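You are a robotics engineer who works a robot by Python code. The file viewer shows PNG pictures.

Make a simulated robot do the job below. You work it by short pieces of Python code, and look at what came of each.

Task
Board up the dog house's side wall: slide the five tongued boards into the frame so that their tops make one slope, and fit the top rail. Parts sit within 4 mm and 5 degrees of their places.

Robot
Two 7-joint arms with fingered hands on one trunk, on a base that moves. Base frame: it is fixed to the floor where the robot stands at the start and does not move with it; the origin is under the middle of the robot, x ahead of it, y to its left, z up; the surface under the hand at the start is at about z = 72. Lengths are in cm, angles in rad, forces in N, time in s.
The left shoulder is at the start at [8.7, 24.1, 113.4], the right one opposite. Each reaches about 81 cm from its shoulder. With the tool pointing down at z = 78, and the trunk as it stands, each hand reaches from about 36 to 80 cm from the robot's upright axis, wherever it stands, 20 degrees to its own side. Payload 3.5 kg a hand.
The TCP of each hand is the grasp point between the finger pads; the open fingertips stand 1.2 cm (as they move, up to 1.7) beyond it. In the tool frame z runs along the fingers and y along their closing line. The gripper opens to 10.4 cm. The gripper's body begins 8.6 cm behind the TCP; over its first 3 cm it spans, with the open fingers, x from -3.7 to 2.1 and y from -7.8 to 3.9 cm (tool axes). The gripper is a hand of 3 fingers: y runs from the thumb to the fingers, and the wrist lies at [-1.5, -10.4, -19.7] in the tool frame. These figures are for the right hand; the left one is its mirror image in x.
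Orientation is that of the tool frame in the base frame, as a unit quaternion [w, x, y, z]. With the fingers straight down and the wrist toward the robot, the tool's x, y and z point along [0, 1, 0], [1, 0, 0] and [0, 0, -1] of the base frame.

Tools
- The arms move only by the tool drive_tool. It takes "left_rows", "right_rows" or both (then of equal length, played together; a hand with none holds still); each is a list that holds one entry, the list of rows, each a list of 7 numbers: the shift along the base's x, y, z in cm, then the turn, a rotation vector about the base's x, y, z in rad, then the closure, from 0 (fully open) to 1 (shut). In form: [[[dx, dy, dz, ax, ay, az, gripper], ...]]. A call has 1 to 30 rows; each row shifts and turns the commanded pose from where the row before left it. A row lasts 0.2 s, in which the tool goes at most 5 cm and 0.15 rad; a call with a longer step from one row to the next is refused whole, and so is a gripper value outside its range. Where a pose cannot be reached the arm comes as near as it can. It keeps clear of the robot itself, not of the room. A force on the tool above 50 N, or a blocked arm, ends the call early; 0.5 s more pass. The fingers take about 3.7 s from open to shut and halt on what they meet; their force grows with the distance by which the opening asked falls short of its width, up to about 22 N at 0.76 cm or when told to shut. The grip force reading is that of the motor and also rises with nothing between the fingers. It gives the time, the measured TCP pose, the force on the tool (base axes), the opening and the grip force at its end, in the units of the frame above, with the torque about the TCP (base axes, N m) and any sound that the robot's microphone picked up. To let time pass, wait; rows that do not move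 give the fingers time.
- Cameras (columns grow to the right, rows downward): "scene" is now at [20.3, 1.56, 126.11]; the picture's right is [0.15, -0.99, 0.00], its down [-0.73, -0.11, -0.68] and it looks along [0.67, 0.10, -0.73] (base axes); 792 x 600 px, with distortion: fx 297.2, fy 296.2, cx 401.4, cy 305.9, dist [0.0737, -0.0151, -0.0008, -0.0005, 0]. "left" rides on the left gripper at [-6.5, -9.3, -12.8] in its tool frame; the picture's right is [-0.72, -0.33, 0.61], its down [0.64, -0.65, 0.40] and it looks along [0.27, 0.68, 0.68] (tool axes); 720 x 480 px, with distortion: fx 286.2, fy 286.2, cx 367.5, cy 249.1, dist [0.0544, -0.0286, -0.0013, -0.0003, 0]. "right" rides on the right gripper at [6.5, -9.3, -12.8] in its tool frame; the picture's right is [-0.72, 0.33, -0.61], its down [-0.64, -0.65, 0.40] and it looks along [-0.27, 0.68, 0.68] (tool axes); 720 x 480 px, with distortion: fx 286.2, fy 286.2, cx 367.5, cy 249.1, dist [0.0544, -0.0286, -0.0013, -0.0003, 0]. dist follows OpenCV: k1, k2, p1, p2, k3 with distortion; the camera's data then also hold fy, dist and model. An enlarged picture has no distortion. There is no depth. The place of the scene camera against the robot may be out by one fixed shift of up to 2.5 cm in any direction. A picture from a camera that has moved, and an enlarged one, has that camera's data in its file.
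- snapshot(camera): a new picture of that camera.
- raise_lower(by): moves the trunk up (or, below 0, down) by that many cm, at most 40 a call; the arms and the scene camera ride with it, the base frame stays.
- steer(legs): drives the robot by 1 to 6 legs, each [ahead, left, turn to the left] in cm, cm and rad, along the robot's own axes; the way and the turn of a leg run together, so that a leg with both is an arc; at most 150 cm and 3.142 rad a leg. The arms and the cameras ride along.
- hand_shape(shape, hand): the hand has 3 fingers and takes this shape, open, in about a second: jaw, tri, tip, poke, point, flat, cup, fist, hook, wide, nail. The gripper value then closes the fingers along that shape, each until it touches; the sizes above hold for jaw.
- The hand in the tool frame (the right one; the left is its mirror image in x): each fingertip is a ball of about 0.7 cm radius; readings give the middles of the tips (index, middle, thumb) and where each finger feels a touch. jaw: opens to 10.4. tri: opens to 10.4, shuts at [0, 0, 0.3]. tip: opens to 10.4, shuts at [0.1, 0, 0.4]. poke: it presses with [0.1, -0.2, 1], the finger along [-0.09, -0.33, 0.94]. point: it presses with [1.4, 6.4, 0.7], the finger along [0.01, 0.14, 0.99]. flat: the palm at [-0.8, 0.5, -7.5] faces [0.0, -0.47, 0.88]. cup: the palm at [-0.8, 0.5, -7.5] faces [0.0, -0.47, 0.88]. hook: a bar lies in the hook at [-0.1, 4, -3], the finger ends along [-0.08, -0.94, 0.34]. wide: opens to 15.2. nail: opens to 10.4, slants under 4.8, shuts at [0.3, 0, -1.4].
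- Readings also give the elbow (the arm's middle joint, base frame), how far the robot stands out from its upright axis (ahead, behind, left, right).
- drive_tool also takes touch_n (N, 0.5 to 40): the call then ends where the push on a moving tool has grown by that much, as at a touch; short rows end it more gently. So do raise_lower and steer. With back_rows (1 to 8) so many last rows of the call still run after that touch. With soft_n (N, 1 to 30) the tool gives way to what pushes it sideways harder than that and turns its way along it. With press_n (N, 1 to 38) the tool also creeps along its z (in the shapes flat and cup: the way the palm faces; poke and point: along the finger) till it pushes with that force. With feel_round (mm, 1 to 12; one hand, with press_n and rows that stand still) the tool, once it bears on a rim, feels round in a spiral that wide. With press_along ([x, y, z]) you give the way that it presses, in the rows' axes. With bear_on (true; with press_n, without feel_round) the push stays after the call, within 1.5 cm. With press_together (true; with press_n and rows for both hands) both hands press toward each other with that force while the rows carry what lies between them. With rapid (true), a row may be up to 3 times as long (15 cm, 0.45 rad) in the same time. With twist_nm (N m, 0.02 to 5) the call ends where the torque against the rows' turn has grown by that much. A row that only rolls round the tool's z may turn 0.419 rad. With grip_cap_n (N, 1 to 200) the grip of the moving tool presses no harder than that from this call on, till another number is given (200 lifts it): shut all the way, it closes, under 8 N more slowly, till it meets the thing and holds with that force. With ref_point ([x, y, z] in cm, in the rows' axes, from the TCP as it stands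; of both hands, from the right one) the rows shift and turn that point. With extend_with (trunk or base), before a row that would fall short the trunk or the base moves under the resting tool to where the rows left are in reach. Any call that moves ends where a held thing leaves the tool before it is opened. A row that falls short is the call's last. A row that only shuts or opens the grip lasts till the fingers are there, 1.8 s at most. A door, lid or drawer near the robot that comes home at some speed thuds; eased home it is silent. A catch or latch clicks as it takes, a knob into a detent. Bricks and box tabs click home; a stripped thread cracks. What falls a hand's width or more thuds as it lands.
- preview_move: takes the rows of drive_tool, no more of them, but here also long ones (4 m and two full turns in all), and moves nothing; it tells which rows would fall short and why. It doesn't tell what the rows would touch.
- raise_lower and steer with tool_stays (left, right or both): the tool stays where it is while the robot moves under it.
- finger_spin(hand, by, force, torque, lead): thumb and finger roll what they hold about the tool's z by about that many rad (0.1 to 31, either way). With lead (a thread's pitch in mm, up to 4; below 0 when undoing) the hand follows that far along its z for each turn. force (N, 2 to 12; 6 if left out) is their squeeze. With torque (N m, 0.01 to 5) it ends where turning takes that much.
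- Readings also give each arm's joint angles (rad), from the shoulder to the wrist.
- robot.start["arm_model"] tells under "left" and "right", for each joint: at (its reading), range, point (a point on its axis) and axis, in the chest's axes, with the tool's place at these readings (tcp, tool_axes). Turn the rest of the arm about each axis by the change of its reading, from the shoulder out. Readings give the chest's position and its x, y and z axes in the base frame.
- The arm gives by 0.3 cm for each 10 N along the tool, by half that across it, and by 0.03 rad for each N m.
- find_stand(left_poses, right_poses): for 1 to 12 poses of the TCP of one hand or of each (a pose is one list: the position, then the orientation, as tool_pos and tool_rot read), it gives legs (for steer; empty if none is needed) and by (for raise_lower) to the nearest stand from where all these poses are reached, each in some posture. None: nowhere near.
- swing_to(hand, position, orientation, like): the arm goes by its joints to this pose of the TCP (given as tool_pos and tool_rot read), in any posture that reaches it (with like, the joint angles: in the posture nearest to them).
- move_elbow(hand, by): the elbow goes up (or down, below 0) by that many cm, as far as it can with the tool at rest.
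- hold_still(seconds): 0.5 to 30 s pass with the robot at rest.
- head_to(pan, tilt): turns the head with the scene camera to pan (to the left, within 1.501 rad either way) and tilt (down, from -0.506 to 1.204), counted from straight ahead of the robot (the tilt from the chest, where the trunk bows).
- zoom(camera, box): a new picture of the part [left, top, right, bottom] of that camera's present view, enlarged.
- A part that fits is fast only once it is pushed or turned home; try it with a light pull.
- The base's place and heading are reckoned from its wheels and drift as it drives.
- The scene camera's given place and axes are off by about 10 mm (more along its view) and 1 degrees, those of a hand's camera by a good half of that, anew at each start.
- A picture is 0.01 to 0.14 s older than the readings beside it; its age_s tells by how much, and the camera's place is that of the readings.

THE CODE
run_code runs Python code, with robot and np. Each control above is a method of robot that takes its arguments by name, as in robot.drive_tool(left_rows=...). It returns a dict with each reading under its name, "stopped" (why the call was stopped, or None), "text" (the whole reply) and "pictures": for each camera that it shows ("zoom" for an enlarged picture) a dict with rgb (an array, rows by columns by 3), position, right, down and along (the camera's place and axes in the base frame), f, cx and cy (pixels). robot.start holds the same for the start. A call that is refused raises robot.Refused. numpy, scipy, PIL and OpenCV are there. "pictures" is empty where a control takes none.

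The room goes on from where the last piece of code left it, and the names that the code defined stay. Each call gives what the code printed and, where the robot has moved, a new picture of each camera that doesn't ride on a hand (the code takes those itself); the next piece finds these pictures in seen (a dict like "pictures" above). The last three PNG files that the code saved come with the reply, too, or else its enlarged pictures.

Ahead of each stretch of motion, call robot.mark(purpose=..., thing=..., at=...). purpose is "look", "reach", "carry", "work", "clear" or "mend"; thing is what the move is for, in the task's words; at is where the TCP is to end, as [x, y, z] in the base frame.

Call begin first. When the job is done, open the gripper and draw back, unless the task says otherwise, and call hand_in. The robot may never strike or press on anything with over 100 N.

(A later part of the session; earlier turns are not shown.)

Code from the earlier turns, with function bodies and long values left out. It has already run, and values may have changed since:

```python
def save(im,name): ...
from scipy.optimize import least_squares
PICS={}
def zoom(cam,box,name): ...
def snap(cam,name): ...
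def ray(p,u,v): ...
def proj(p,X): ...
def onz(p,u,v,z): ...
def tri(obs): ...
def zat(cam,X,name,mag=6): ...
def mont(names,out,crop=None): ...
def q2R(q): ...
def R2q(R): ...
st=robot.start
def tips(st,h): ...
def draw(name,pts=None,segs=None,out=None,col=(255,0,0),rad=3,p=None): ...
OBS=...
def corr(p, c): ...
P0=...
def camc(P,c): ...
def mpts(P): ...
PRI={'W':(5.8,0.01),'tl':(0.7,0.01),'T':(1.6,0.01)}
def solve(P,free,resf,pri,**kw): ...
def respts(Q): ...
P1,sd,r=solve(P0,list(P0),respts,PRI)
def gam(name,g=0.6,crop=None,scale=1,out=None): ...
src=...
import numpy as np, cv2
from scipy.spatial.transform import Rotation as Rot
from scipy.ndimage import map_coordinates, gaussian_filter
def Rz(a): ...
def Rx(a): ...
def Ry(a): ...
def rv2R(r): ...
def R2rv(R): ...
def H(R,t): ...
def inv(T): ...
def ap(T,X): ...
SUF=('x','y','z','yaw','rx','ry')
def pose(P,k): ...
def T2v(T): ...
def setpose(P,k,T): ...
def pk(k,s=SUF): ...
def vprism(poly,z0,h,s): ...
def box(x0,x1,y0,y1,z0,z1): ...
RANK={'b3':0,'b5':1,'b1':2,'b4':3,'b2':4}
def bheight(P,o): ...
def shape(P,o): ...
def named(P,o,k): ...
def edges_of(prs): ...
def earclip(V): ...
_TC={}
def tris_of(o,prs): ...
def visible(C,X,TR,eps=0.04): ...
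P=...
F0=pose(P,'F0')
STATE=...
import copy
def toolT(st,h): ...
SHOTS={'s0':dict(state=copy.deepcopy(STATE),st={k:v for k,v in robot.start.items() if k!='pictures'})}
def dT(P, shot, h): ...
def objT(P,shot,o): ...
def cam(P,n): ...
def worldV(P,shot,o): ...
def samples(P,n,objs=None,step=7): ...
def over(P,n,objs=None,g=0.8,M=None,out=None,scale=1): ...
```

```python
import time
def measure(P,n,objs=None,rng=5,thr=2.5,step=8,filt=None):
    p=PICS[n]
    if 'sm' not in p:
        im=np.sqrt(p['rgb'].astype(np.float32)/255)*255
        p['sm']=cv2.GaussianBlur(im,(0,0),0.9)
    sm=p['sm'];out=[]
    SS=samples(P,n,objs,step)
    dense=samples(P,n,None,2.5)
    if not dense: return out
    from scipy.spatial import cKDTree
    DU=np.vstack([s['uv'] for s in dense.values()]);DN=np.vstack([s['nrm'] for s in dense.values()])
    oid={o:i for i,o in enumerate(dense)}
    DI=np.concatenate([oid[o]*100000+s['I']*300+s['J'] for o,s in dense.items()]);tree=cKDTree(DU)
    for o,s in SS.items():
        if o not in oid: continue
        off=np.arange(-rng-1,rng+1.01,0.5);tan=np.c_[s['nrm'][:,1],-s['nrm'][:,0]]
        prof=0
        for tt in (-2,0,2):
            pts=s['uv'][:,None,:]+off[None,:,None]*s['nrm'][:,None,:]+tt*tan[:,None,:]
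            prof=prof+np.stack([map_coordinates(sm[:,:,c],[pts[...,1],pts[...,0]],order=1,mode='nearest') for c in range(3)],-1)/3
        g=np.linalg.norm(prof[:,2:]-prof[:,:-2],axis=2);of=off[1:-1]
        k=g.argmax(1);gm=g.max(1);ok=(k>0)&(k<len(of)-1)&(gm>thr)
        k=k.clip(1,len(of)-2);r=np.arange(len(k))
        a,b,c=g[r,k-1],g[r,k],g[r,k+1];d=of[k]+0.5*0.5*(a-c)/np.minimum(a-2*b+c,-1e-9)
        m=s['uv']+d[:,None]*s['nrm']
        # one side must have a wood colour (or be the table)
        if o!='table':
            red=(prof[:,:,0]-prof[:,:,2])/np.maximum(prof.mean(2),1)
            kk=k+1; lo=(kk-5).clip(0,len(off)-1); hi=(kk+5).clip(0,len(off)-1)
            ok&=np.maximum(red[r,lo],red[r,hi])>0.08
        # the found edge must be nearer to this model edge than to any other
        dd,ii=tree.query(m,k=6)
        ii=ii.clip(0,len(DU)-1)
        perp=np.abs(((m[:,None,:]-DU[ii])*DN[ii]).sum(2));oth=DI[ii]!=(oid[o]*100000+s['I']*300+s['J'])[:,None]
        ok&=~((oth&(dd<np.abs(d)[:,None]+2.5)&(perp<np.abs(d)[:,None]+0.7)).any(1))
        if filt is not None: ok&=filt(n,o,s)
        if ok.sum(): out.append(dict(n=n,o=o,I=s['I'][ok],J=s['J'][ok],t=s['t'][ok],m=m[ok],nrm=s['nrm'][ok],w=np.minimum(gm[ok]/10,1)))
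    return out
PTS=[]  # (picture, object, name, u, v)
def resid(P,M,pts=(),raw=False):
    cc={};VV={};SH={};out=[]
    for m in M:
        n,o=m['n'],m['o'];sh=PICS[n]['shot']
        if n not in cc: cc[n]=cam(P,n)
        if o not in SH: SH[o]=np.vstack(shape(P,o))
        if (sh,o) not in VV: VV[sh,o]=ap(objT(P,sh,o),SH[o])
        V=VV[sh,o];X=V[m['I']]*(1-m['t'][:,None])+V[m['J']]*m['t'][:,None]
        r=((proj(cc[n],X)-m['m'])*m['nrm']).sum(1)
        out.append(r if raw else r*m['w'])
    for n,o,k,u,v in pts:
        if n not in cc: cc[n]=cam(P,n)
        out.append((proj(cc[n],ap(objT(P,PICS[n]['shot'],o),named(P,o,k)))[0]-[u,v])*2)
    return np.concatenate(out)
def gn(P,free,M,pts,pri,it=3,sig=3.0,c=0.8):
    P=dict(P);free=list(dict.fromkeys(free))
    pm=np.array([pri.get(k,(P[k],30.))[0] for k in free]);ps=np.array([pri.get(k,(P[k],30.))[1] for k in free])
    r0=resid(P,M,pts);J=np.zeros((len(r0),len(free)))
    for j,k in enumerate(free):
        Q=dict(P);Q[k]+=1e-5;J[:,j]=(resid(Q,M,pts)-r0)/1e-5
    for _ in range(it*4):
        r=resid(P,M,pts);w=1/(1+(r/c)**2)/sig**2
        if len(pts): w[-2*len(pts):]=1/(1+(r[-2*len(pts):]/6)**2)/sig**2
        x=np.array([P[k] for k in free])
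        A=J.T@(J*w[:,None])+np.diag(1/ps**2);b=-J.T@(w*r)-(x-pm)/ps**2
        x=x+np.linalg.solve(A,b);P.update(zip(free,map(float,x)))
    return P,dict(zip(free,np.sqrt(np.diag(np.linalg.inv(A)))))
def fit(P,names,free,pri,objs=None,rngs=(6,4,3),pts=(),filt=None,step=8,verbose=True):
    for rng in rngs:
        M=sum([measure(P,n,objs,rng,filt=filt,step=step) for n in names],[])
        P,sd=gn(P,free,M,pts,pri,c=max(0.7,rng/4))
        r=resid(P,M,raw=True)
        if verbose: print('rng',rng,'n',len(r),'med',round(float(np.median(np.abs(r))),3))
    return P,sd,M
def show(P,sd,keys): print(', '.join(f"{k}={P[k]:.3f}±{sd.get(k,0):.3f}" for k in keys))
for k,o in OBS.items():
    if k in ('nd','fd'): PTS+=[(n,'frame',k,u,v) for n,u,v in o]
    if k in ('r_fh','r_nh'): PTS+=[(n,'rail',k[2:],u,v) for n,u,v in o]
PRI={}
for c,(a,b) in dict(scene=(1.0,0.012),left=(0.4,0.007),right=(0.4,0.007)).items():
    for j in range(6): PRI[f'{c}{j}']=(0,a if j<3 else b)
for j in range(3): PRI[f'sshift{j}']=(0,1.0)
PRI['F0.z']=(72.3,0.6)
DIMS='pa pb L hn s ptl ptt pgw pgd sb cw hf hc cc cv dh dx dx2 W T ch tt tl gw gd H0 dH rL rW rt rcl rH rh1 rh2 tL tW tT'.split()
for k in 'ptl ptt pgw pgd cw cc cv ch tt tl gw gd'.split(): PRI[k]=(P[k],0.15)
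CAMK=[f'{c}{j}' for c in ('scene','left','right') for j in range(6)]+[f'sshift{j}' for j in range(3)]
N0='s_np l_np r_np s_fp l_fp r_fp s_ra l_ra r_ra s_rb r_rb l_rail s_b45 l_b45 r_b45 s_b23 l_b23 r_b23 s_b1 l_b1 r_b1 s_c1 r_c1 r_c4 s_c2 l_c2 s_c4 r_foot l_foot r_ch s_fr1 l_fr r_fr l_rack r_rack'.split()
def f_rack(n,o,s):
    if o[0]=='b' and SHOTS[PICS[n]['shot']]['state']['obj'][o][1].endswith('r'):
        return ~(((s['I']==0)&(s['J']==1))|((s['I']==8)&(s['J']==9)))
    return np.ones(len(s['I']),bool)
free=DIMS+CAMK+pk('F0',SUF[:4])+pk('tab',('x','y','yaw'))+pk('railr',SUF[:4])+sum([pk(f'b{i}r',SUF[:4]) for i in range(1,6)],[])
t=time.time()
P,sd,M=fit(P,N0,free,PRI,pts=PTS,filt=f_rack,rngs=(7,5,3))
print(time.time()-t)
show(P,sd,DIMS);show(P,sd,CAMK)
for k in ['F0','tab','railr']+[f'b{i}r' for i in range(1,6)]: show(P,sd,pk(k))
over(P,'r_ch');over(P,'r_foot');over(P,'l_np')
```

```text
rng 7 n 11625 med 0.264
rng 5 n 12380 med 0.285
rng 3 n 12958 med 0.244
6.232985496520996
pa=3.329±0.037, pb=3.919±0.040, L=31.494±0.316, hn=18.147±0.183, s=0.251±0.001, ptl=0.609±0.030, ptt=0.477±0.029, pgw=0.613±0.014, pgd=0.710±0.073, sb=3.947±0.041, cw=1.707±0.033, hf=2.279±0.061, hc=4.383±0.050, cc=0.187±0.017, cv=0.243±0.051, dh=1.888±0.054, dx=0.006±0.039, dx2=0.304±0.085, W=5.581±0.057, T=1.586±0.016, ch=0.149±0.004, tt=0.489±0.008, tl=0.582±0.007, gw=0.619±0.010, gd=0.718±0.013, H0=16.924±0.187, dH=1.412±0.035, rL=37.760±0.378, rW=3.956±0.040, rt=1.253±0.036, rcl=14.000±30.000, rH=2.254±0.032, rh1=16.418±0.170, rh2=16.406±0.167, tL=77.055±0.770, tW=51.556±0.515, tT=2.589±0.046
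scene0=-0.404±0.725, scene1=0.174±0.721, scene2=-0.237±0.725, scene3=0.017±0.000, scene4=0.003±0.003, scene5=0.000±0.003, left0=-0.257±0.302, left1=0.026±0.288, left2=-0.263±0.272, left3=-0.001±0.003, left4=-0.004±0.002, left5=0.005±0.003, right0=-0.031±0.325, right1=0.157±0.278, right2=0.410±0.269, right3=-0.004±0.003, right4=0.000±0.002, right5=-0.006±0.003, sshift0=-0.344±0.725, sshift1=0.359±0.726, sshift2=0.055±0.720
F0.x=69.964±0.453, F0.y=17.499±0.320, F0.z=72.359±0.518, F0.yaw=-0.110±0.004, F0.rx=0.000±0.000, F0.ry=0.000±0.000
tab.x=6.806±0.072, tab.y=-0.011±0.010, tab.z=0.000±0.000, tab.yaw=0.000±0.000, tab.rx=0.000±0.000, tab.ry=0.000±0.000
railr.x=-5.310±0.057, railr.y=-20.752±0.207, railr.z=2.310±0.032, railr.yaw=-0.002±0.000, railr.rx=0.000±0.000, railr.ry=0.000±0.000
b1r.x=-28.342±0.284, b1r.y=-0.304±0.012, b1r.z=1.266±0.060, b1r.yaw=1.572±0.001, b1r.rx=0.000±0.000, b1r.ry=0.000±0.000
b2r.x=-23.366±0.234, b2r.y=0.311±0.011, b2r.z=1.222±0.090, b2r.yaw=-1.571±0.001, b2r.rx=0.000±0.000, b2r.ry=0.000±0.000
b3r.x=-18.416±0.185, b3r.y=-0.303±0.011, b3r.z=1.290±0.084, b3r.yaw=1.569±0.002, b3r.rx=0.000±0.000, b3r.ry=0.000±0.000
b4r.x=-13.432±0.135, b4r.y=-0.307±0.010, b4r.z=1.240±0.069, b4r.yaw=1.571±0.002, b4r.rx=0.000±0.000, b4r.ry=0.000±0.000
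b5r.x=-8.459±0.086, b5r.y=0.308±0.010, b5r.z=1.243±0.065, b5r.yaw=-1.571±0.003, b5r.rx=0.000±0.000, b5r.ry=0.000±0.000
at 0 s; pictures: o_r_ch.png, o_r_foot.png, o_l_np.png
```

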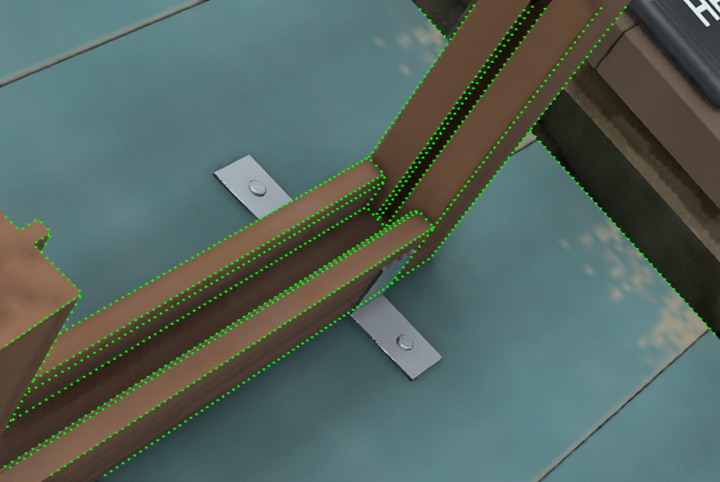

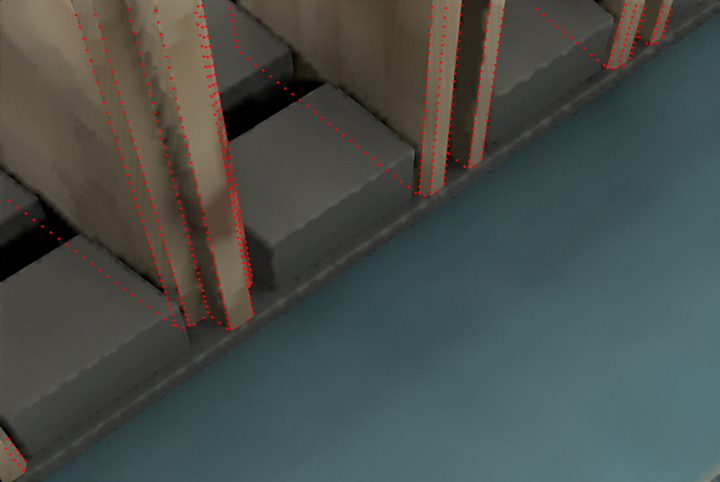

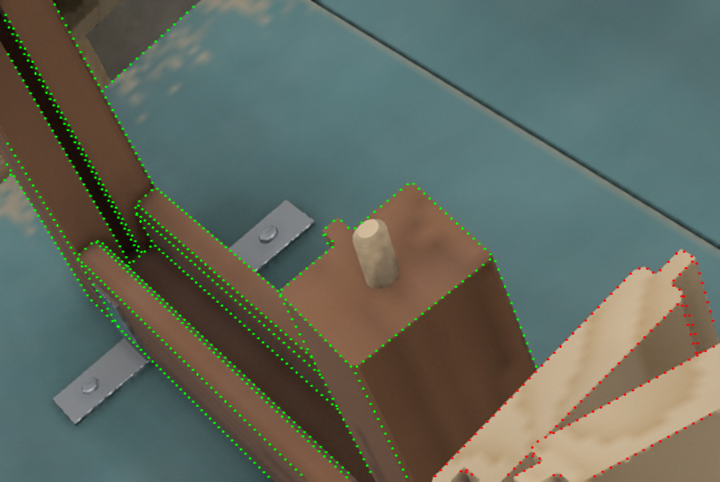

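```python
AM=robot.start['arm_model']
def fk(h,q,full=False):
    m=AM[h];T=np.eye(4);pts=[]
    for i in range(7):
        a=np.array(m['axis'][i]);a=a/np.linalg.norm(a);p=np.array(m['point'][i]);R=rv2R(a*(q[i]-m['at'][i]))
        pts.append(ap(T,p));T=T@H(R,p-R@p)
    Rt=np.array(m['tool_axes']).T;U,_,Vt=np.linalg.svd(Rt)
    T=T@H(U@Vt,m['tcp'])
    return (T,np.array(pts)) if full else T
def chestT(st): 
    U,_,Vt=np.linalg.svd(np.array(st['chest axes']).T); return H(U@Vt,st['chest position'])
print(chestT(st)@fk('right',st['right_joint angles']))
def Rdown(psi): return np.array([[-np.sin(psi),np.cos(psi),0],[np.cos(psi),np.sin(psi),0],[0,0,-1.]]).T
def ik(h,Tc,q0=None,wmid=0.02):
    rg=np.array(AM[h]['range']);mid=rg.mean(1);hw=(rg[:,1]-rg[:,0])/2
    q0=np.array(AM[h]['at'] if q0 is None else q0).clip(rg[:,0]+1e-3,rg[:,1]-1e-3)
    def F(q):
        T=fk(h,q);return np.r_[T[:3,3]-Tc[:3,3],30*R2rv(T[:3,:3]@Tc[:3,:3].T),wmid*10*((q-mid)/hw)**5]
    r=least_squares(F,q0,bounds=(rg[:,0],rg[:,1]),max_nfev=60,xtol=1e-5,ftol=1e-5)
    return r.x,np.linalg.norm(F(r.x)[:6]),np.minimum(r.x-rg[:,0],rg[:,1]-r.x).min()
F0=pose(P,'F0');fy=P['F0.yaw']
def W_(u,v,z,F=None): return ap(F0 if F is None else F,[u,v,z])
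def pl(X,R): return [float(x) for x in X]+[float(x) for x in R2q(R)]
slot=lambda k:P['pa']/2+0.05+(k+0.5)*5.63
rp=[pl(W_(slot(4),0,23),Rdown(fy+np.pi/2)),pl(W_(slot(4),0,47),Rdown(fy+np.pi/2)),pl(W_(slot(0),0,17),Rdown(fy+np.pi/2)),pl(W_(slot(0),0,37),Rdown(fy+np.pi/2)),
    pl(W_(-28.3,0,19),Rdown(fy+np.pi)),pl(W_(-28.3,0,30),Rdown(fy+np.pi)),pl(W_(-13.4,0,20),Rdown(fy+np.pi)),pl(W_(-5.3,-20.7,1.5),Rdown(fy+np.pi/2))]
lp=[pl(W_(-8.4,0,17.5),Rdown(fy)),pl(W_(slot(1),0,19),Rdown(fy+np.pi/2)),pl(W_(slot(1),0,39),Rdown(fy+np.pi/2))]
r=robot.find_stand(left_poses=lp,right_poses=rp);print(r['text'])
# the wooden post on the left
print(tri([('L0',455,352),('S0',205,360)]))
```

```text
[[  0.      1.      0.001  47.367]
 [  1.     -0.     -0.001  -0.615]
 [ -0.001   0.001  -1.    117.669]
 [  0.      0.      0.      1.   ]]
legs: None
by: None
(array([49.789, 47.77 , 70.873]), [0.32, 0.32])
at 0 s; pictures: scene
```

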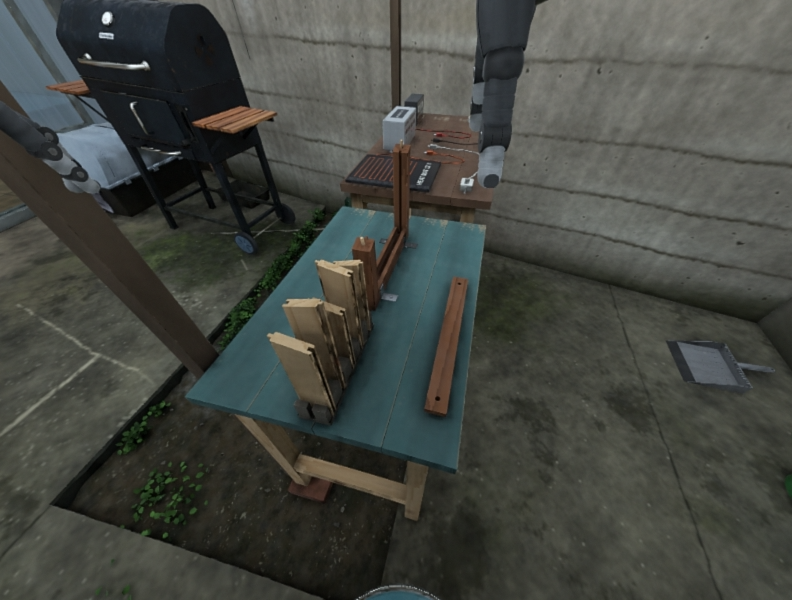

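```python
def standT(u,v,dh=0):
    X=W_(u,v,0);return H(Rz(fy+np.pi/2+dh),[X[0],X[1],0])
def chest_at(Tb,z,pitch,x): return Tb@H(Ry(pitch),[x,0,z])
keys=[('right',W_(slot(4),0,23),fy+np.pi/2,'s4'),('right',W_(slot(4),0,47),fy+np.pi/2,'s4hi'),('right',W_(slot(0),0,17),fy+np.pi/2,'s0'),('right',W_(slot(0),0,37),fy+np.pi/2,'s0hi'),
      ('right',W_(-28.3,0,19),fy+np.pi,'b1'),('right',W_(-28.3,0,30),fy+np.pi,'b1hi'),('right',W_(-13.4,0,20),fy+np.pi,'b4'),('right',W_(-18.4,0,16),fy+np.pi,'b3'),('right',W_(-5.3,-20.7,1.5),fy+np.pi/2,'rail'),
      ('left',W_(-8.4,0,17.5),fy,'Lb5'),('left',W_(slot(1),0,19),fy+np.pi/2,'Ls1'),('left',W_(slot(1),0,39),fy+np.pi/2,'Ls1hi'),('right',W_(-8.4,0,17.5),fy,'Rb5')]
seeds=[AM['right']['at'],[1.0,1.44,0.04,2.15,-1.53,1.74,-0.59],[0.8,0.8,-0.3,1.8,-1.5,1.2,-0.8]]
def mir(q): return np.array(q)*[1,1,-1,1,-1,-1,-1]
def best(h,Tc):
    b=None
    for s in seeds:
        q,e,m=ik(h,Tc,s if h=='right' else mir(s))
        if b is None or (e-m*0.1)<(b[1]-b[2]*0.1): b=(q,e,m)
        if e<0.05 and m>0.2: break
    return b
t=time.time()
for (z,pitch,x) in ((113.8,0.189,7.1),(125,0.05,2),(135,0,0)):
  for u,v in ((0,-57),(-5,-57)):
    C=chest_at(standT(u,v),z,pitch,x);s=''
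    for h,X,psi,nm in keys:
        q,e,m=best(h,inv(C)@H(Rdown(psi),X)); s+=f' {nm}:'+(f'{m:.2f}' if e<0.1 else f'X{e:.1f}')
    print(z,u,v,s)
print(time.time()-t)
print(best('right',inv(chestT(st))@H(Rdown(fy),W_(-23.37,0.3,21.8))))
print(best('right',inv(chestT(st))@H(Rdown(fy),W_(-23.37,0.3,30))))
print(best('left',inv(chestT(st))@H(Rdown(fy),W_(-8.4,0.3,17.5))))
```

```text
113.8 0 -57  s4:0.58 s4hi:0.48 s0:0.68 s0hi:0.61 b1:X6.4 b1hi:X6.7 b4:0.24 b3:X0.8 rail:0.29 Lb5:0.71 Ls1:0.30 Ls1hi:0.25 Rb5:X5.5
113.8 -5 -57  s4:0.63 s4hi:0.44 s0:0.65 s0hi:0.61 b1:X3.3 b1hi:X3.7 b4:0.44 b3:0.23 rail:0.31 Lb5:0.63 Ls1:0.11 Ls1hi:0.03 Rb5:X2.3
125 0 -57  s4:0.64 s4hi:0.62 s0:0.53 s0hi:0.71 b1:X10.5 b1hi:X9.3 b4:X3.2 b3:X5.9 rail:0.17 Lb5:0.59 Ls1:0.17 Ls1hi:0.22 Rb5:X9.1
125 -5 -57  s4:0.72 s4hi:0.48 s0:0.50 s0hi:0.77 b1:X7.7 b1hi:X6.5 b4:X1.5 b3:X4.0 rail:0.11 Lb5:0.45 Ls1:X1.3 Ls1hi:X0.4 Rb5:X6.3
135 0 -57  s4:0.53 s4hi:0.69 s0:0.47 s0hi:0.66 b1:X14.1 b1hi:X11.5 b4:X7.1 b3:X10.3 rail:0.08 Lb5:X3.2 Ls1:X1.9 Ls1hi:0.17 Rb5:X12.3
135 -5 -57  s4:0.63 s4hi:0.55 s0:0.44 s0hi:0.70 b1:X11.5 b1hi:X8.8 b4:X5.5 b3:X8.4 rail:0.02 Lb5:X3.7 Ls1:X4.7 Ls1hi:X1.2 Rb5:X9.8
5.7434303760528564
(array([ 1.778, -0.401, -1.571,  1.246, -2.192,  1.655, -1.415]), np.float64(1.3712976437410473), np.float64(2.9518749666834765e-09))
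(array([ 2.067, -0.401, -1.571,  1.202, -1.907,  1.62 , -1.448]), np.float64(1.4230302507054355), np.float64(7.557093839594131e-11))
(array([ 1.298,  0.665, -1.041,  1.689,  0.785, -1.356,  0.763]), np.float64(0.0005925204475270875), np.float64(0.650772187849376))
at 0 s; pictures: none, as the robot has not moved
```

```python
def Rt(psi,tilt):  # tilt>0: wrist leans toward the tool's +x
    return Rdown(psi)@Ry(-tilt)
print((Rt(0,0.2)@[0,0,-19.7]))
sl=0.245
def keyset(tb2=-0.17):
  return [('right',W_(slot(4),0,22.5),Rt(fy+np.pi/2,tb2),'s4'),('right',W_(slot(4),0,47),Rt(fy+np.pi/2,tb2),'s4hi'),('right',W_(slot(3),0,46),Rt(fy+np.pi/2,sl),'s3hi'),('right',W_(slot(0),0,17),Rt(fy+np.pi/2,sl),'s0'),('right',W_(slot(0),0,37),Rt(fy+np.pi/2,sl),'s0hi'),
      ('right',W_(-28.3,0,19),Rt(fy+np.pi,sl),'b1'),('right',W_(-28.3,0,35),Rt(fy+np.pi,sl),'b1hi'),('right',W_(-13.4,0,20),Rt(fy+np.pi,sl),'b4'),('right',W_(-18.4,0,16),Rt(fy+np.pi,sl),'b3'),('right',W_(-5.3,-20.7,1.5),Rt(fy+np.pi/2,0),'rail'),('left',W_(-5.3,-20.7,1.5),Rt(fy+np.pi/2,0),'Lrail'),
      ('left',W_(-8.4,0,17.5),Rt(fy,sl),'Lb5'),('left',W_(slot(1),0,19),Rt(fy+np.pi/2,sl),'Ls1'),('left',W_(slot(1),0,39),Rt(fy+np.pi/2,sl),'Ls1hi')]
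for u,v,dh in ((0,-57,0),(-3,-57,0),(-6,-57,0),(0,-57,0.12),(3,-57,0.2),(-3,-57,0.1),(-3,-60,0.1)):
    C=chest_at(standT(u,v,dh),113.8,0.189,7.1);s=''
    for h,X,R,nm in keyset():
        q,e,m=best(h,inv(C)@H(R,X)); s+=f' {nm}:'+(f'{m:.2f}' if e<0.1 else f'X{e:.1f}')
    print(u,v,dh,s)
for tl_ in (0,-0.1,-0.17,-0.25):
    print(tl_,best('right',inv(chestT(st))@H(Rt(fy,tl_),W_(-23.37,0.3,21.8))))
zoom('scene',[0,60,260,400],'tmp1');zoom('scene',[420,100,792,600],'tmp2');
```

```text
[ 0.     3.914 19.307]
0 -57 0  s4:0.61 s4hi:0.54 s3hi:0.43 s0:0.58 s0hi:0.51 b1:X4.1 b1hi:X4.9 b4:0.38 b3:0.19 rail:0.29 Lrail:0.30 Lb5:0.50 Ls1:0.47 Ls1hi:0.41
-3 -57 0  s4:0.64 s4hi:0.50 s3hi:0.43 s0:0.61 s0hi:0.51 b1:X2.0 b1hi:X2.9 b4:0.47 b3:0.31 rail:0.34 Lrail:0.37 Lb5:0.53 Ls1:0.36 Ls1hi:0.31
-6 -57 0  s4:0.61 s4hi:0.42 s3hi:0.43 s0:0.62 s0hi:0.51 b1:0.00 b1hi:X1.1 b4:0.50 b3:0.41 rail:0.30 Lrail:0.36 Lb5:0.50 Ls1:0.26 Ls1hi:0.21
0 -57 0.12  s4:0.50 s4hi:0.46 s3hi:0.35 s0:0.56 s0hi:0.47 b1:X0.7 b1hi:X1.7 b4:0.41 b3:0.34 rail:0.36 Lrail:0.39 Lb5:0.41 Ls1:0.28 Ls1hi:0.24
3 -57 0.2  s4:0.40 s4hi:0.40 s3hi:0.30 s0:0.53 s0hi:0.44 b1:X0.6 b1hi:X1.7 b4:0.30 b3:0.30 rail:0.35 Lrail:0.39 Lb5:X0.9 Ls1:0.26 Ls1hi:0.21
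-3 -57 0.1  s4:0.55 s4hi:0.46 s3hi:0.36 s0:0.57 s0hi:0.47 b1:0.08 b1hi:X0.4 b4:0.42 b3:0.33 rail:0.34 Lrail:0.39 Lb5:0.39 Ls1:0.21 Ls1hi:0.16
-3 -60 0.1  s4:0.67 s4hi:0.46 s3hi:0.41 s0:0.61 s0hi:0.50 b1:X0.9 b1hi:X2.0 b4:0.50 b3:0.43 rail:0.34 Lrail:0.41 Lb5:X1.8 Ls1:0.15 Ls1hi:0.07
0 (array([ 1.778, -0.401, -1.571,  1.246, -2.192,  1.655, -1.415]), np.float64(1.3712976437410473), np.float64(2.9518749666834765e-09))
-0.1 (array([ 1.866, -0.396, -1.663,  1.268, -2.088,  1.53 , -1.299]), np.float64(0.006176955701598697), np.float64(0.005397918334637819))
-0.17 (array([ 1.869, -0.348, -1.672,  1.346, -2.107,  1.483, -1.224]), np.float64(0.00437749146562544), np.float64(0.05378472260582717))
-0.25 (array([ 1.87 , -0.296, -1.685,  1.429, -2.137,  1.428, -1.139]), np.float64(0.0030246027338762965), np.float64(0.10540589406498935))
at 0 s; pictures: tmp1.png, tmp2.png
```

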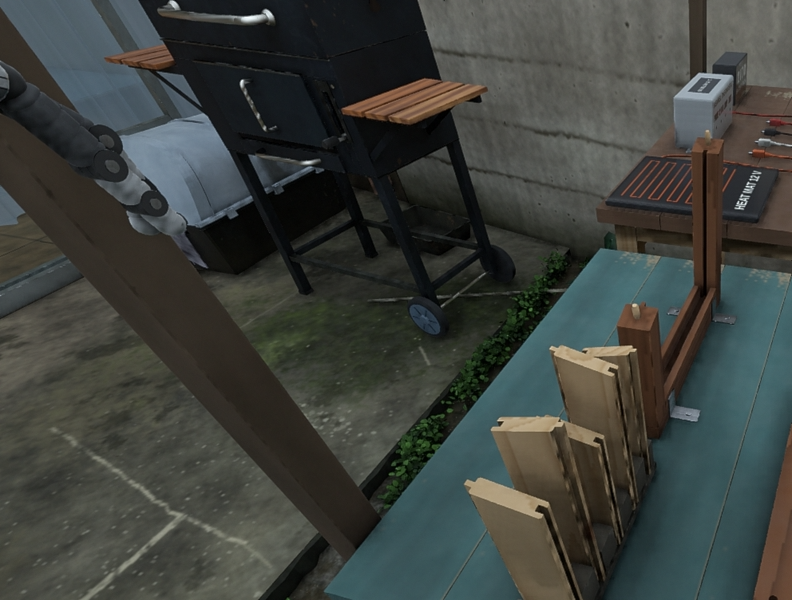

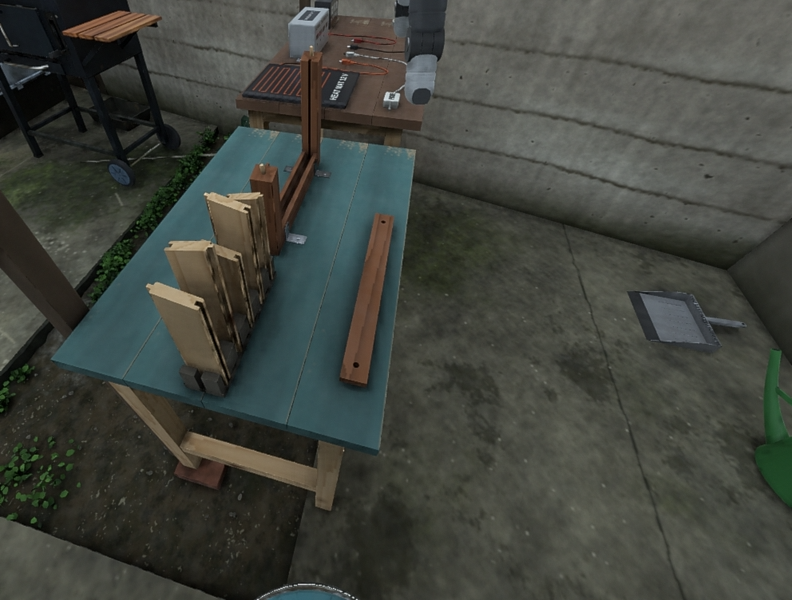

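```python
for u,v,dh in ((-8,-57,0),(-9,-56,0),(-11,-57,0),(-7,-56,0.06),(-11,-56,-0.06)):
    C=chest_at(standT(u,v,dh),113.8,0.189,7.1);s=''
    for h,X,R,nm in keyset()+[('right',W_(-8.4,0,17.5),Rt(fy,0),'Rb5')]:
        q,e,m=best(h,inv(C)@H(R,X)); s+=f' {nm}:'+(f'{m:.2f}' if e<0.1 else f'X{e:.1f}')
    print(u,v,dh,s)
def rows_path(T0,way,g0,vmax=3.0,wmax=0.10,ease=True,blend=0):
    """way: list of (T, grip); rows through these poses, eased at both ends, corners rounded by blend (cm)."""
    Ts=[T0]+[w[0] for w in way];gs=[g0]+[w[1] for w in way]
    cost=[max(np.linalg.norm(b[:3,3]-a[:3,3])/vmax,np.linalg.norm(R2rv(b[:3,:3]@a[:3,:3].T))/wmax,1e-3) for a,b in zip(Ts,Ts[1:])]
    S=np.r_[0,np.cumsum(cost)];tot=S[-1]
    n=int(np.ceil(tot+(2 if ease and tot>1 else 0)));n=max(n,1)
    w=np.ones(n)
    if ease and n>=4: w[[0,-1]]=0.35;w[[1,-2]]=0.7
    s=np.cumsum(w)/w.sum()*tot
    def at(x):
        x=min(max(x,0),tot);k=min(np.searchsorted(S,x,side='right')-1,len(cost)-1);f=(x-S[k])/cost[k]
        a,b=Ts[k],Ts[k+1]
        return H(rv2R(f*R2rv(b[:3,:3]@a[:3,:3].T))@a[:3,:3],a[:3,3]*(1-f)+b[:3,3]*f),gs[k]*(1-f)+gs[k+1]*f
    rows=[];prev=T0;poses=[]
    for x in s:
        T,g=at(x)
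        bw=min(blend/vmax,x,tot-x)
        if bw>1e-6: T[:3,3]=np.mean([at(x+d)[0][:3,3] for d in np.linspace(-bw,bw,9)],0)
        rows.append([float(a) for a in (*(T[:3,3]-prev[:3,3]),*R2rv(T[:3,:3]@prev[:3,:3].T),min(max(g,0),1))]);prev=T;poses.append(T)
    return rows,poses
def graspT(P,o,psi,tilt,depth=2.5,F='F0'):
    B=pose(P,F)@pose(P,o+'r')
    return H(Rt(psi,tilt),ap(B,[0,0,bheight(P,o)-depth]))
G=graspT(P,'b2',fy,-0.2);print(G)
A=G.copy();A[2,3]+=6.5
rows,_=rows_path(toolT(st,'right'),[(A,0.55),(G,0.55)],0)
print(len(rows));print(robot.preview_move(right_rows=[rows])['text'])
```

```text
-8 -57 0  s4:0.54 s4hi:0.36 s3hi:0.43 s0:0.62 s0hi:0.51 b1:0.11 b1hi:0.01 b4:0.51 b3:0.46 rail:0.26 Lrail:0.34 Lb5:0.49 Ls1:0.18 Ls1hi:0.12 Rb5:X0.5
-9 -56 0  s4:0.51 s4hi:0.35 s3hi:0.42 s0:0.61 s0hi:0.50 b1:0.19 b1hi:0.12 b4:0.48 b3:0.43 rail:0.24 Lrail:0.32 Lb5:0.48 Ls1:0.15 Ls1hi:0.10 Rb5:0.04
-11 -57 0  s4:0.42 s4hi:0.27 s3hi:0.44 s0:0.64 s0hi:0.51 b1:0.25 b1hi:0.18 b4:0.53 b3:0.45 rail:0.18 Lrail:0.30 Lb5:0.41 Ls1:0.06 Ls1hi:X0.4 Rb5:0.10
-7 -56 0.06  s4:0.59 s4hi:0.42 s3hi:0.37 s0:0.58 s0hi:0.48 b1:0.22 b1hi:0.16 b4:0.44 b3:0.37 rail:0.28 Lrail:0.34 Lb5:0.42 Ls1:0.13 Ls1hi:0.08 Rb5:0.08
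-11 -56 -0.06  s4:0.43 s4hi:0.27 s3hi:0.44 s0:0.65 s0hi:0.53 b1:0.15 b1hi:0.08 b4:0.56 b3:0.48 rail:0.20 Lrail:0.30 Lb5:0.56 Ls1:0.17 Ls1hi:0.12 Rb5:0.00
[[ 0.108  0.994  0.022 46.775]
 [ 0.974 -0.11   0.197 20.385]
 [ 0.199  0.    -0.98  93.653]
 [ 0.     0.     0.     1.   ]]
14
every row is in reach
right fingertips at the last pose, as now bent (base frame): [[52.6, 20.3, 93.5], [52.5, 18.7, 93.0], [40.9, 21.0, 93.4]]
at 0 s; pictures: scene
```

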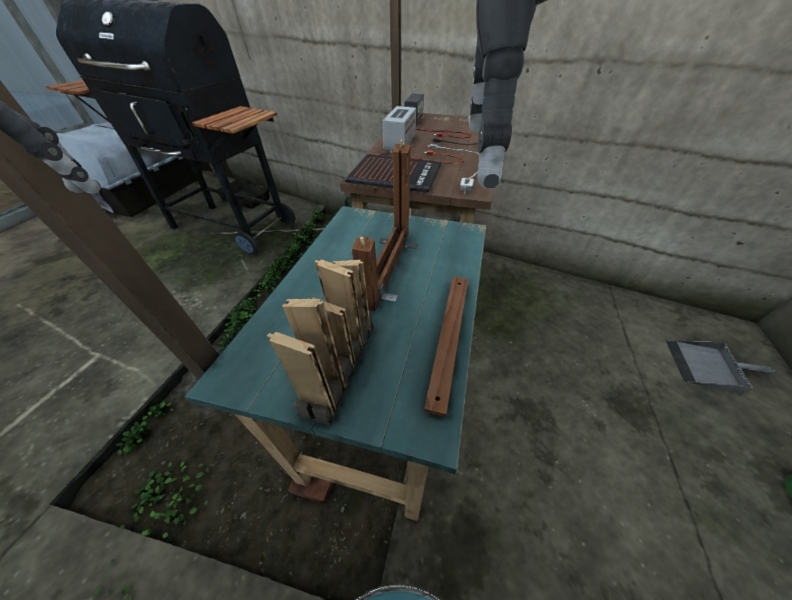

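```python
LAST={'st':{k:v for k,v in robot.start.items() if k!='pictures'}}
GRIP={'left':0.,'right':0.}
def upd(r):
    LAST['st']={**LAST['st'],**{k:v for k,v in r.items() if k!='pictures'}}; return r
def cur(h): return toolT(LAST['st'],h)
def brief(r,h):
    print('t',r.get('time_s'),'stopped:',r['stopped'],'pos',r[h+'_tool_pos'],'rot',r[h+'_tool_rot'],'F',r[h+'_wrist_force'],'M',r[h+'_ft_torque'],'w',r[h+'_gripper_width'],'gf',r[h+'_grasp_force'])
def drive(h,rows,**kw):
    for i in range(0,len(rows),30):
        r=upd(robot.drive_tool(**{h+'_rows':[rows[i:i+30]]},**kw)); GRIP[h]=rows[i:i+30][-1][6]; brief(r,h)
        if r['stopped']: break
    return r
def newshot(name):
    SHOTS[name]=dict(state=copy.deepcopy(STATE),st=dict(LAST['st'])); LAST['shot']=name; LAST['base']={}
    for h in ('left','right','scene'):
        for j in range(6): P[f'{name}.{h}{j}']=0.; PRI[f'{name}.{h}{j}']=(0,0.04 if j<3 else 0.0015)
    SHOTS[name]['pics']=[]
def shotk(name,hs=('left','right','scene')): return [f'{name}.{h}{j}' for h in hs for j in range(6)]
def full(c):
    n=f"{LAST['shot']}_{c}"
    if c not in LAST['base']:
        p=dict(robot.snapshot(camera=c)['pictures'][c]);p['cam']=c;p['shot']=LAST['shot'];PICS[n]=p;LAST['base'][c]=n
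    return n
def zm(c,X,tag,mag=6):
    b=full(c);cc=cam(P,b);u,v=proj(cc,X)[0];Hh,Ww=PICS[b]['rgb'].shape[:2]
    if (np.array(X)-cc['position'])@cc['along']<0 or not(-20<u<Ww+20 and -20<v<Hh+20): print('not in view',c,tag);return None
    w=Ww/mag;h=Hh/mag;l=min(max(u-w/2,0),Ww-w);t=min(max(v-h/2,0),Hh-h)
    p=dict(robot.zoom(camera=c,box=[int(round(l)),int(round(t)),int(round(l+w)),int(round(t+h))])['pictures']['zoom'])
    p['cam']=c;p['shot']=LAST['shot'];n=f"{LAST['shot']}_{c[0]}_{tag}";PICS[n]=p
    if n not in SHOTS[LAST['shot']]['pics']: SHOTS[LAST['shot']]['pics'].append(n)
    return n
def see(n): save(PICS[n]['rgb'],n+'.png')
def graspT(P,o,psi,tilt,depth=2.5,du=0.,F=None):
    B=pose(P,F or STATE['F'])@pose(P,o+'r')
    return H(Rt(psi,tilt),ap(B,[du,0,bheight(P,o)-depth]))
G=graspT(P,'b2',fy,-0.2,2.6,-0.6)
A=G.copy();A[2,3]+=6.5
rows,_=rows_path(cur('right'),[(A,0.55)],0)
robot.mark(purpose='reach',thing='tallest tongued board',at=[float(x) for x in G[:3,3]])
r=drive('right',rows);print(r['text']);print(A)
newshot('a1')
see(full('right'));see(full('left'))
for n in ('R0','a1_right','L0','a1_left'):
    p=PICS[n];cam(P,n);T=inv(toolT(SHOTS[p['shot']]['st'],p['cam']))@H(p['Rc'],p['position']);print(n,T[:3,3],R2rv(T[:3,:3])*1000)
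```

```text
t 3.0 stopped: None pos [46.85, 20.89, 100.01] rot [-0.066, 0.74, 0.665, 0.075] F [0.0, -0.2, -0.8] M [-0.03, 0.0, 0.03] w 4.31 gf 0.0
time_s: 3.0
left_tool_pos: [40.71, 39.47, 111.35]
left_tool_rot: [-0.001, 0.707, 0.707, 0.0]
left_wrist_force: [1.0, 0.7, -0.8]
left_ft_torque: [0.02, 0.01, 0.01]
left_gripper_width: 10.38
left_grasp_force: 0.1
left_shape: jaw
left_fingertips: [[-0.59, 5.86, 0.28], [1.13, 5.93, 0.43], [0.0, -5.86, 0.2]]
left_joint angles: [1.0, 1.44, -0.044, 2.154, 1.529, -1.744, 0.592]
left_elbow: [13.66, 53.79, 112.76]
right_tool_pos: [46.85, 20.89, 100.01]
right_tool_rot: [-0.066, 0.74, 0.665, 0.075]
right_wrist_force: [0.0, -0.2, -0.8]
right_ft_torque: [-0.03, 0.0, 0.03]
right_gripper_width: 4.31
right_grasp_force: 0.0
right_shape: jaw
right_fingertips: [[0.62, 2.95, 0.43], [-1.21, 2.8, 0.3], [-0.02, -2.7, 0.34]]
right_joint angles: [2.032, -0.34, -1.632, 1.325, -1.958, 1.459, -1.255]
right_elbow: [35.01, -10.95, 120.43]
right joints allow a turn about the tool's z of: [0.175, -1.396]
trunk travel left (down, up): [-23.2, 52.2]
robot x, y, heading: [-0.24, -0.12, 0.003]
stands out: [53.2, 24.0, 60.8, 30.8]
chest position: [6.88, -0.05, 113.75]
chest axes: [[0.9821, 0.0, -0.1882], [0.0, 1.0, 0.0001], [0.1882, -0.0001, 0.9821]]
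head pan, tilt: [0.147, 0.822]
[[  0.108   0.994   0.022  46.841]
 [  0.974  -0.11    0.197  20.981]
 [  0.199   0.     -0.98  100.053]
 [  0.      0.      0.      1.   ]]
R0 [  6.419  -9.301 -12.932] [-676.269  834.91  2346.336]
a1_right [  6.58   -9.276 -13.021] [-679.166  834.932 2344.209]
L0 [ -6.502  -9.278 -12.886] [ -676.203  -839.005 -2344.035]
a1_left [ -6.512  -9.278 -12.876] [ -676.272  -839.072 -2343.846]
at 3 s; pictures: scene, a1_right.png, a1_left.png
```

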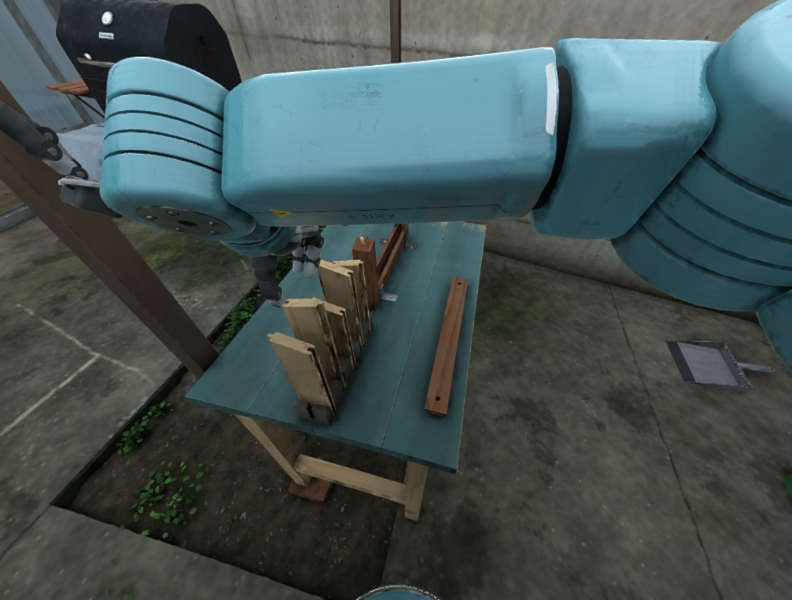

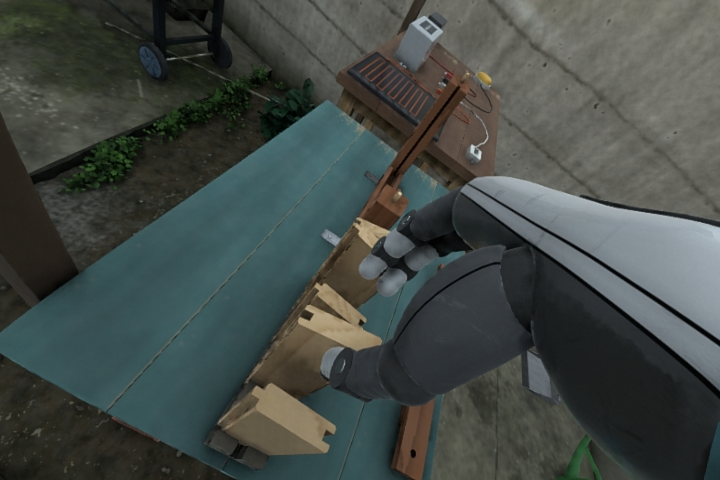

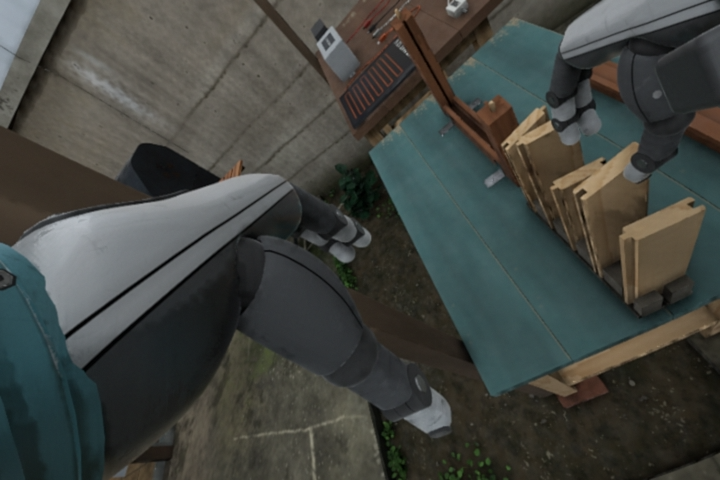

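```python
MOUNT={'right':H(rv2R(np.array([-677.0,837.0,2344.6])/1000),[6.5,-9.29,-12.85]),'left':H(rv2R(np.array([-677.0,-837.0,-2344.6])/1000),[-6.5,-9.29,-12.85])}
def tool_from_cam(n):
    p=PICS[n];U,_,Vt=np.linalg.svd(np.stack([p['right'],p['down'],p['along']],1)); return H(U@Vt,p['position'])@inv(MOUNT[p['cam']])
SHOTS['s0']['rightT']=tool_from_cam('R0');SHOTS['s0']['leftT']=tool_from_cam('L0')
_newshot=newshot
def newshot(name):
    _newshot(name)
    for h in ('left','right'): SHOTS[name][h+'T']=tool_from_cam(full(h))
newshot('a1')
for tag,X,mg in (('b1',W_(-28,0,18),4),('b2',W_(-21,2,20),4),('np',W_(0,0,16),5),('fp',W_(31,0,22),5),('c2',W_(-31,22,0),4),('c3',W_(42,22,0),4),('rail',W_(-21,-20,2),5),('ft',W_(-27,2,4),5)): zm('right',X,tag,mg)
tr=ap(SHOTS['a1']['rightT'],LAST['st']['right_fingertips'])
zm('left',tr.mean(0)+[-1,0,-1],'tips',4);zm('scene',tr.mean(0)+[-1,0,-1],'tips',6)
N1=N0+SHOTS['a1']['pics']
free1=free+shotk('a1')
# coarse first, on the whole picture
P2,sd,M=fit(P,['a1_right'],[f'a1.right{j}' for j in range(6)],{},rngs=(6,4,2),filt=f_rack,step=3);show(P2,sd,[f'a1.right{j}' for j in range(6)])
M=sum([measure(P2,n,None,5,filt=f_rack) for n in N1],[])
P2,sd=gn(P2,free1,M,PTS,PRI,c=3);P2,sd=gn(P2,free1,M,PTS,PRI,c=1)
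P2,sd,M=fit(P2,N1,free1,PRI,pts=PTS,filt=f_rack,rngs=(4,3))
show(P2,sd,DIMS);show(P2,sd,CAMK);show(P2,sd,shotk('a1'));show(P2,sd,pk('F0'))
over(P2,'a1_r_b2')
draw('a1_l_tips',tr,p=cam(P2,'a1_l_tips'),rad=20);draw('a1_s_tips',tr,p=cam(P2,'a1_s_tips'),rad=25);
```

```text
rng 6 n 416 med 0.172
rng 4 n 504 med 0.135
rng 2 n 542 med 0.115
a1.right0=0.080±0.022, a1.right1=-0.197±0.048, a1.right2=0.112±0.056, a1.right3=-0.002±0.002, a1.right4=0.002±0.002, a1.right5=-0.004±0.001
rng 4 n 16135 med 0.219
rng 3 n 16692 med 0.216
pa=3.356±0.016, pb=3.954±0.013, L=31.740±0.086, hn=18.297±0.053, s=0.250±0.001, ptl=0.613±0.028, ptt=0.482±0.028, pgw=0.616±0.012, pgd=0.700±0.061, sb=3.975±0.014, cw=1.719±0.027, hf=2.296±0.054, hc=4.420±0.027, cc=0.189±0.016, cv=0.243±0.049, dh=1.900±0.052, dx=0.006±0.039, dx2=0.314±0.085, W=5.597±0.015, T=1.596±0.005, ch=0.147±0.003, tt=0.493±0.006, tl=0.587±0.004, gw=0.622±0.006, gd=0.700±0.007, H0=17.089±0.085, dH=1.413±0.028, rL=38.030±0.101, rW=3.984±0.013, rt=1.261±0.031, rcl=16.266±30.000, rH=2.272±0.023, rh1=16.535±0.062, rh2=16.525±0.052, tL=77.615±0.200, tW=51.937±0.134, tT=2.615±0.038
scene0=-0.345±0.718, scene1=0.126±0.718, scene2=-0.293±0.719, scene3=0.017±0.000, scene4=0.001±0.001, scene5=-0.002±0.001, left0=-0.434±0.234, left1=0.063±0.195, left2=-0.333±0.258, left3=-0.004±0.001, left4=-0.006±0.001, left5=0.003±0.001, right0=0.130±0.167, right1=0.021±0.258, right2=0.392±0.265, right3=-0.002±0.001, right4=-0.001±0.001, right5=-0.008±0.001, sshift0=-0.338±0.721, sshift1=0.300±0.718, sshift2=0.129±0.715
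a1.left0=-0.001±0.023, a1.left1=0.021±0.020, a1.left2=-0.002±0.031, a1.left3=0.000±0.001, a1.left4=0.000±0.001, a1.left5=-0.000±0.001, a1.right0=0.024±0.037, a1.right1=-0.012±0.038, a1.right2=-0.009±0.034, a1.right3=-0.000±0.000, a1.right4=0.002±0.000, a1.right5=-0.002±0.000, a1.scene0=-0.001±0.026, a1.scene1=0.010±0.028, a1.scene2=0.006±0.034, a1.scene3=-0.000±0.001, a1.scene4=0.000±0.001, a1.scene5=0.000±0.001
F0.x=70.272±0.253, F0.y=17.661±0.193, F0.z=72.107±0.306, F0.yaw=-0.107±0.002, F0.rx=0.000±0.000, F0.ry=0.000±0.000
at 3 s; pictures: o_a1_r_b2.png, o_a1_l_tips.png, o_a1_s_tips.png
```

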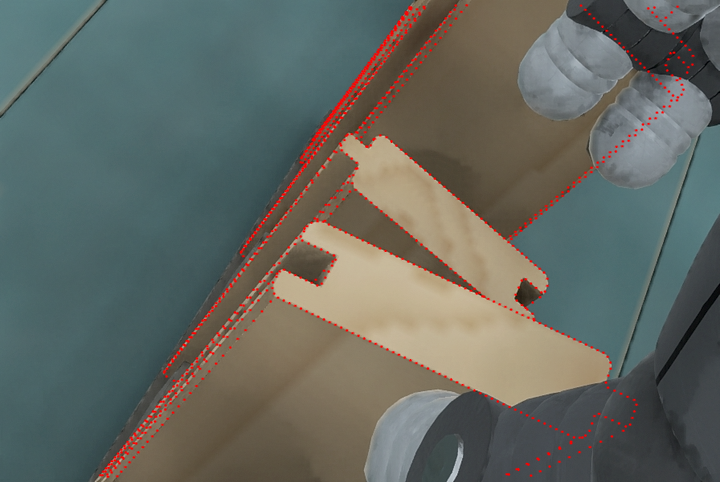

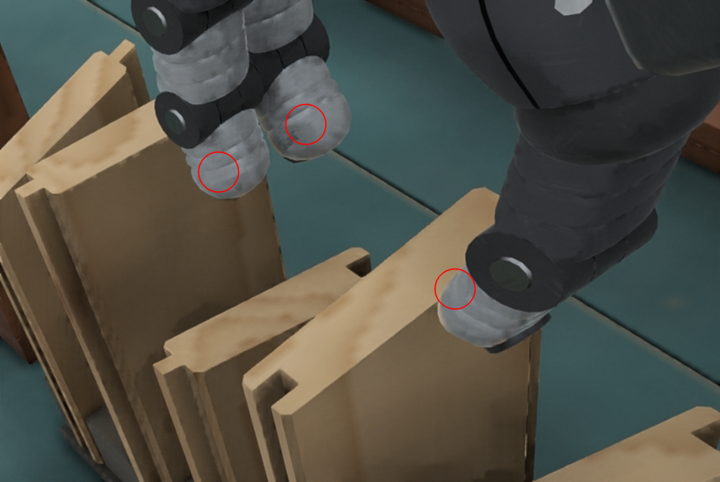

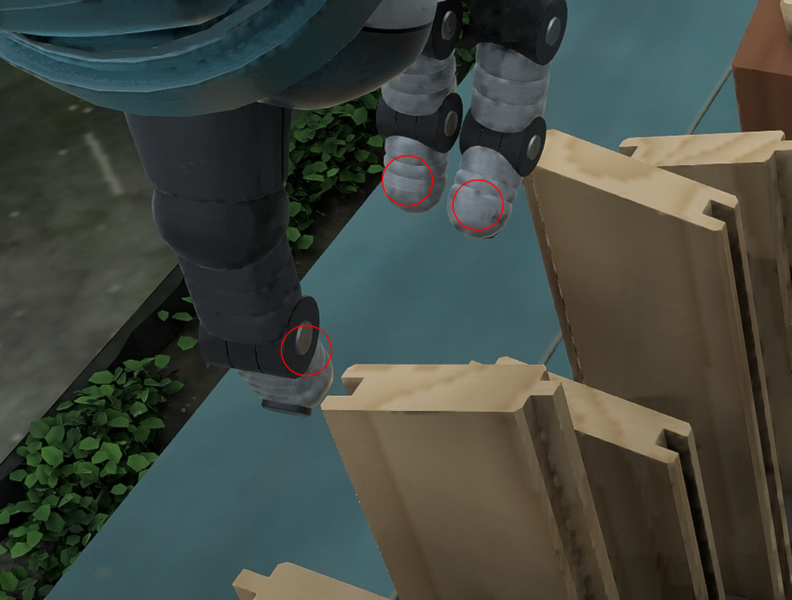

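```python
P=P2
F0=pose(P,'F0');fy=P['F0.yaw']
def tri2(obs): return tri([(cam(P,n),u,v) for n,u,v in obs])
Tt=SHOTS['a1']['rightT'];B=objT(P,'a1','b2')
for nm,a,b,c in (('index',(228,162),(413,183),(561,78)),('middle',(311,122),(480,207),(634,143)),('thumb',(480,305),(293,372),(415,445))):
    X,e=tri2([('a1_l_tips',*a),('a1_s_tips',*b),('a1_r_b2',*c)]);print(nm,'tool',ap(inv(Tt),X),'board',ap(inv(B),X),e)
print(LAST['st']['right_fingertips']);print('TCP in board',ap(inv(B),Tt[:3,3]),bheight(P,'b2'))
n=zm('right',ap(Tt,[0,-0.5,0.3]),'tips',3);draw(n,tr,p=cam(P,n),rad=30);
```

```text
index tool [0.405 2.866 0.322] board [-0.88   2.763 26.6  ] [0.07, 0.03, 0.04]
middle tool [-1.289  2.766  0.299] board [ 0.785  2.662 26.289] [0.02, 0.01, 0.02]
thumb tool [-0.029 -3.284  0.432] board [-0.481 -3.387 26.4  ] [0.06, 0.02, 0.07]
[[0.62, 2.95, 0.43], [-1.21, 2.8, 0.3], [-0.02, -2.7, 0.34]]
TCP in board [-0.422 -0.104 26.833] 22.739727357918113
at 3 s; pictures: o_a1_r_tips.png
```

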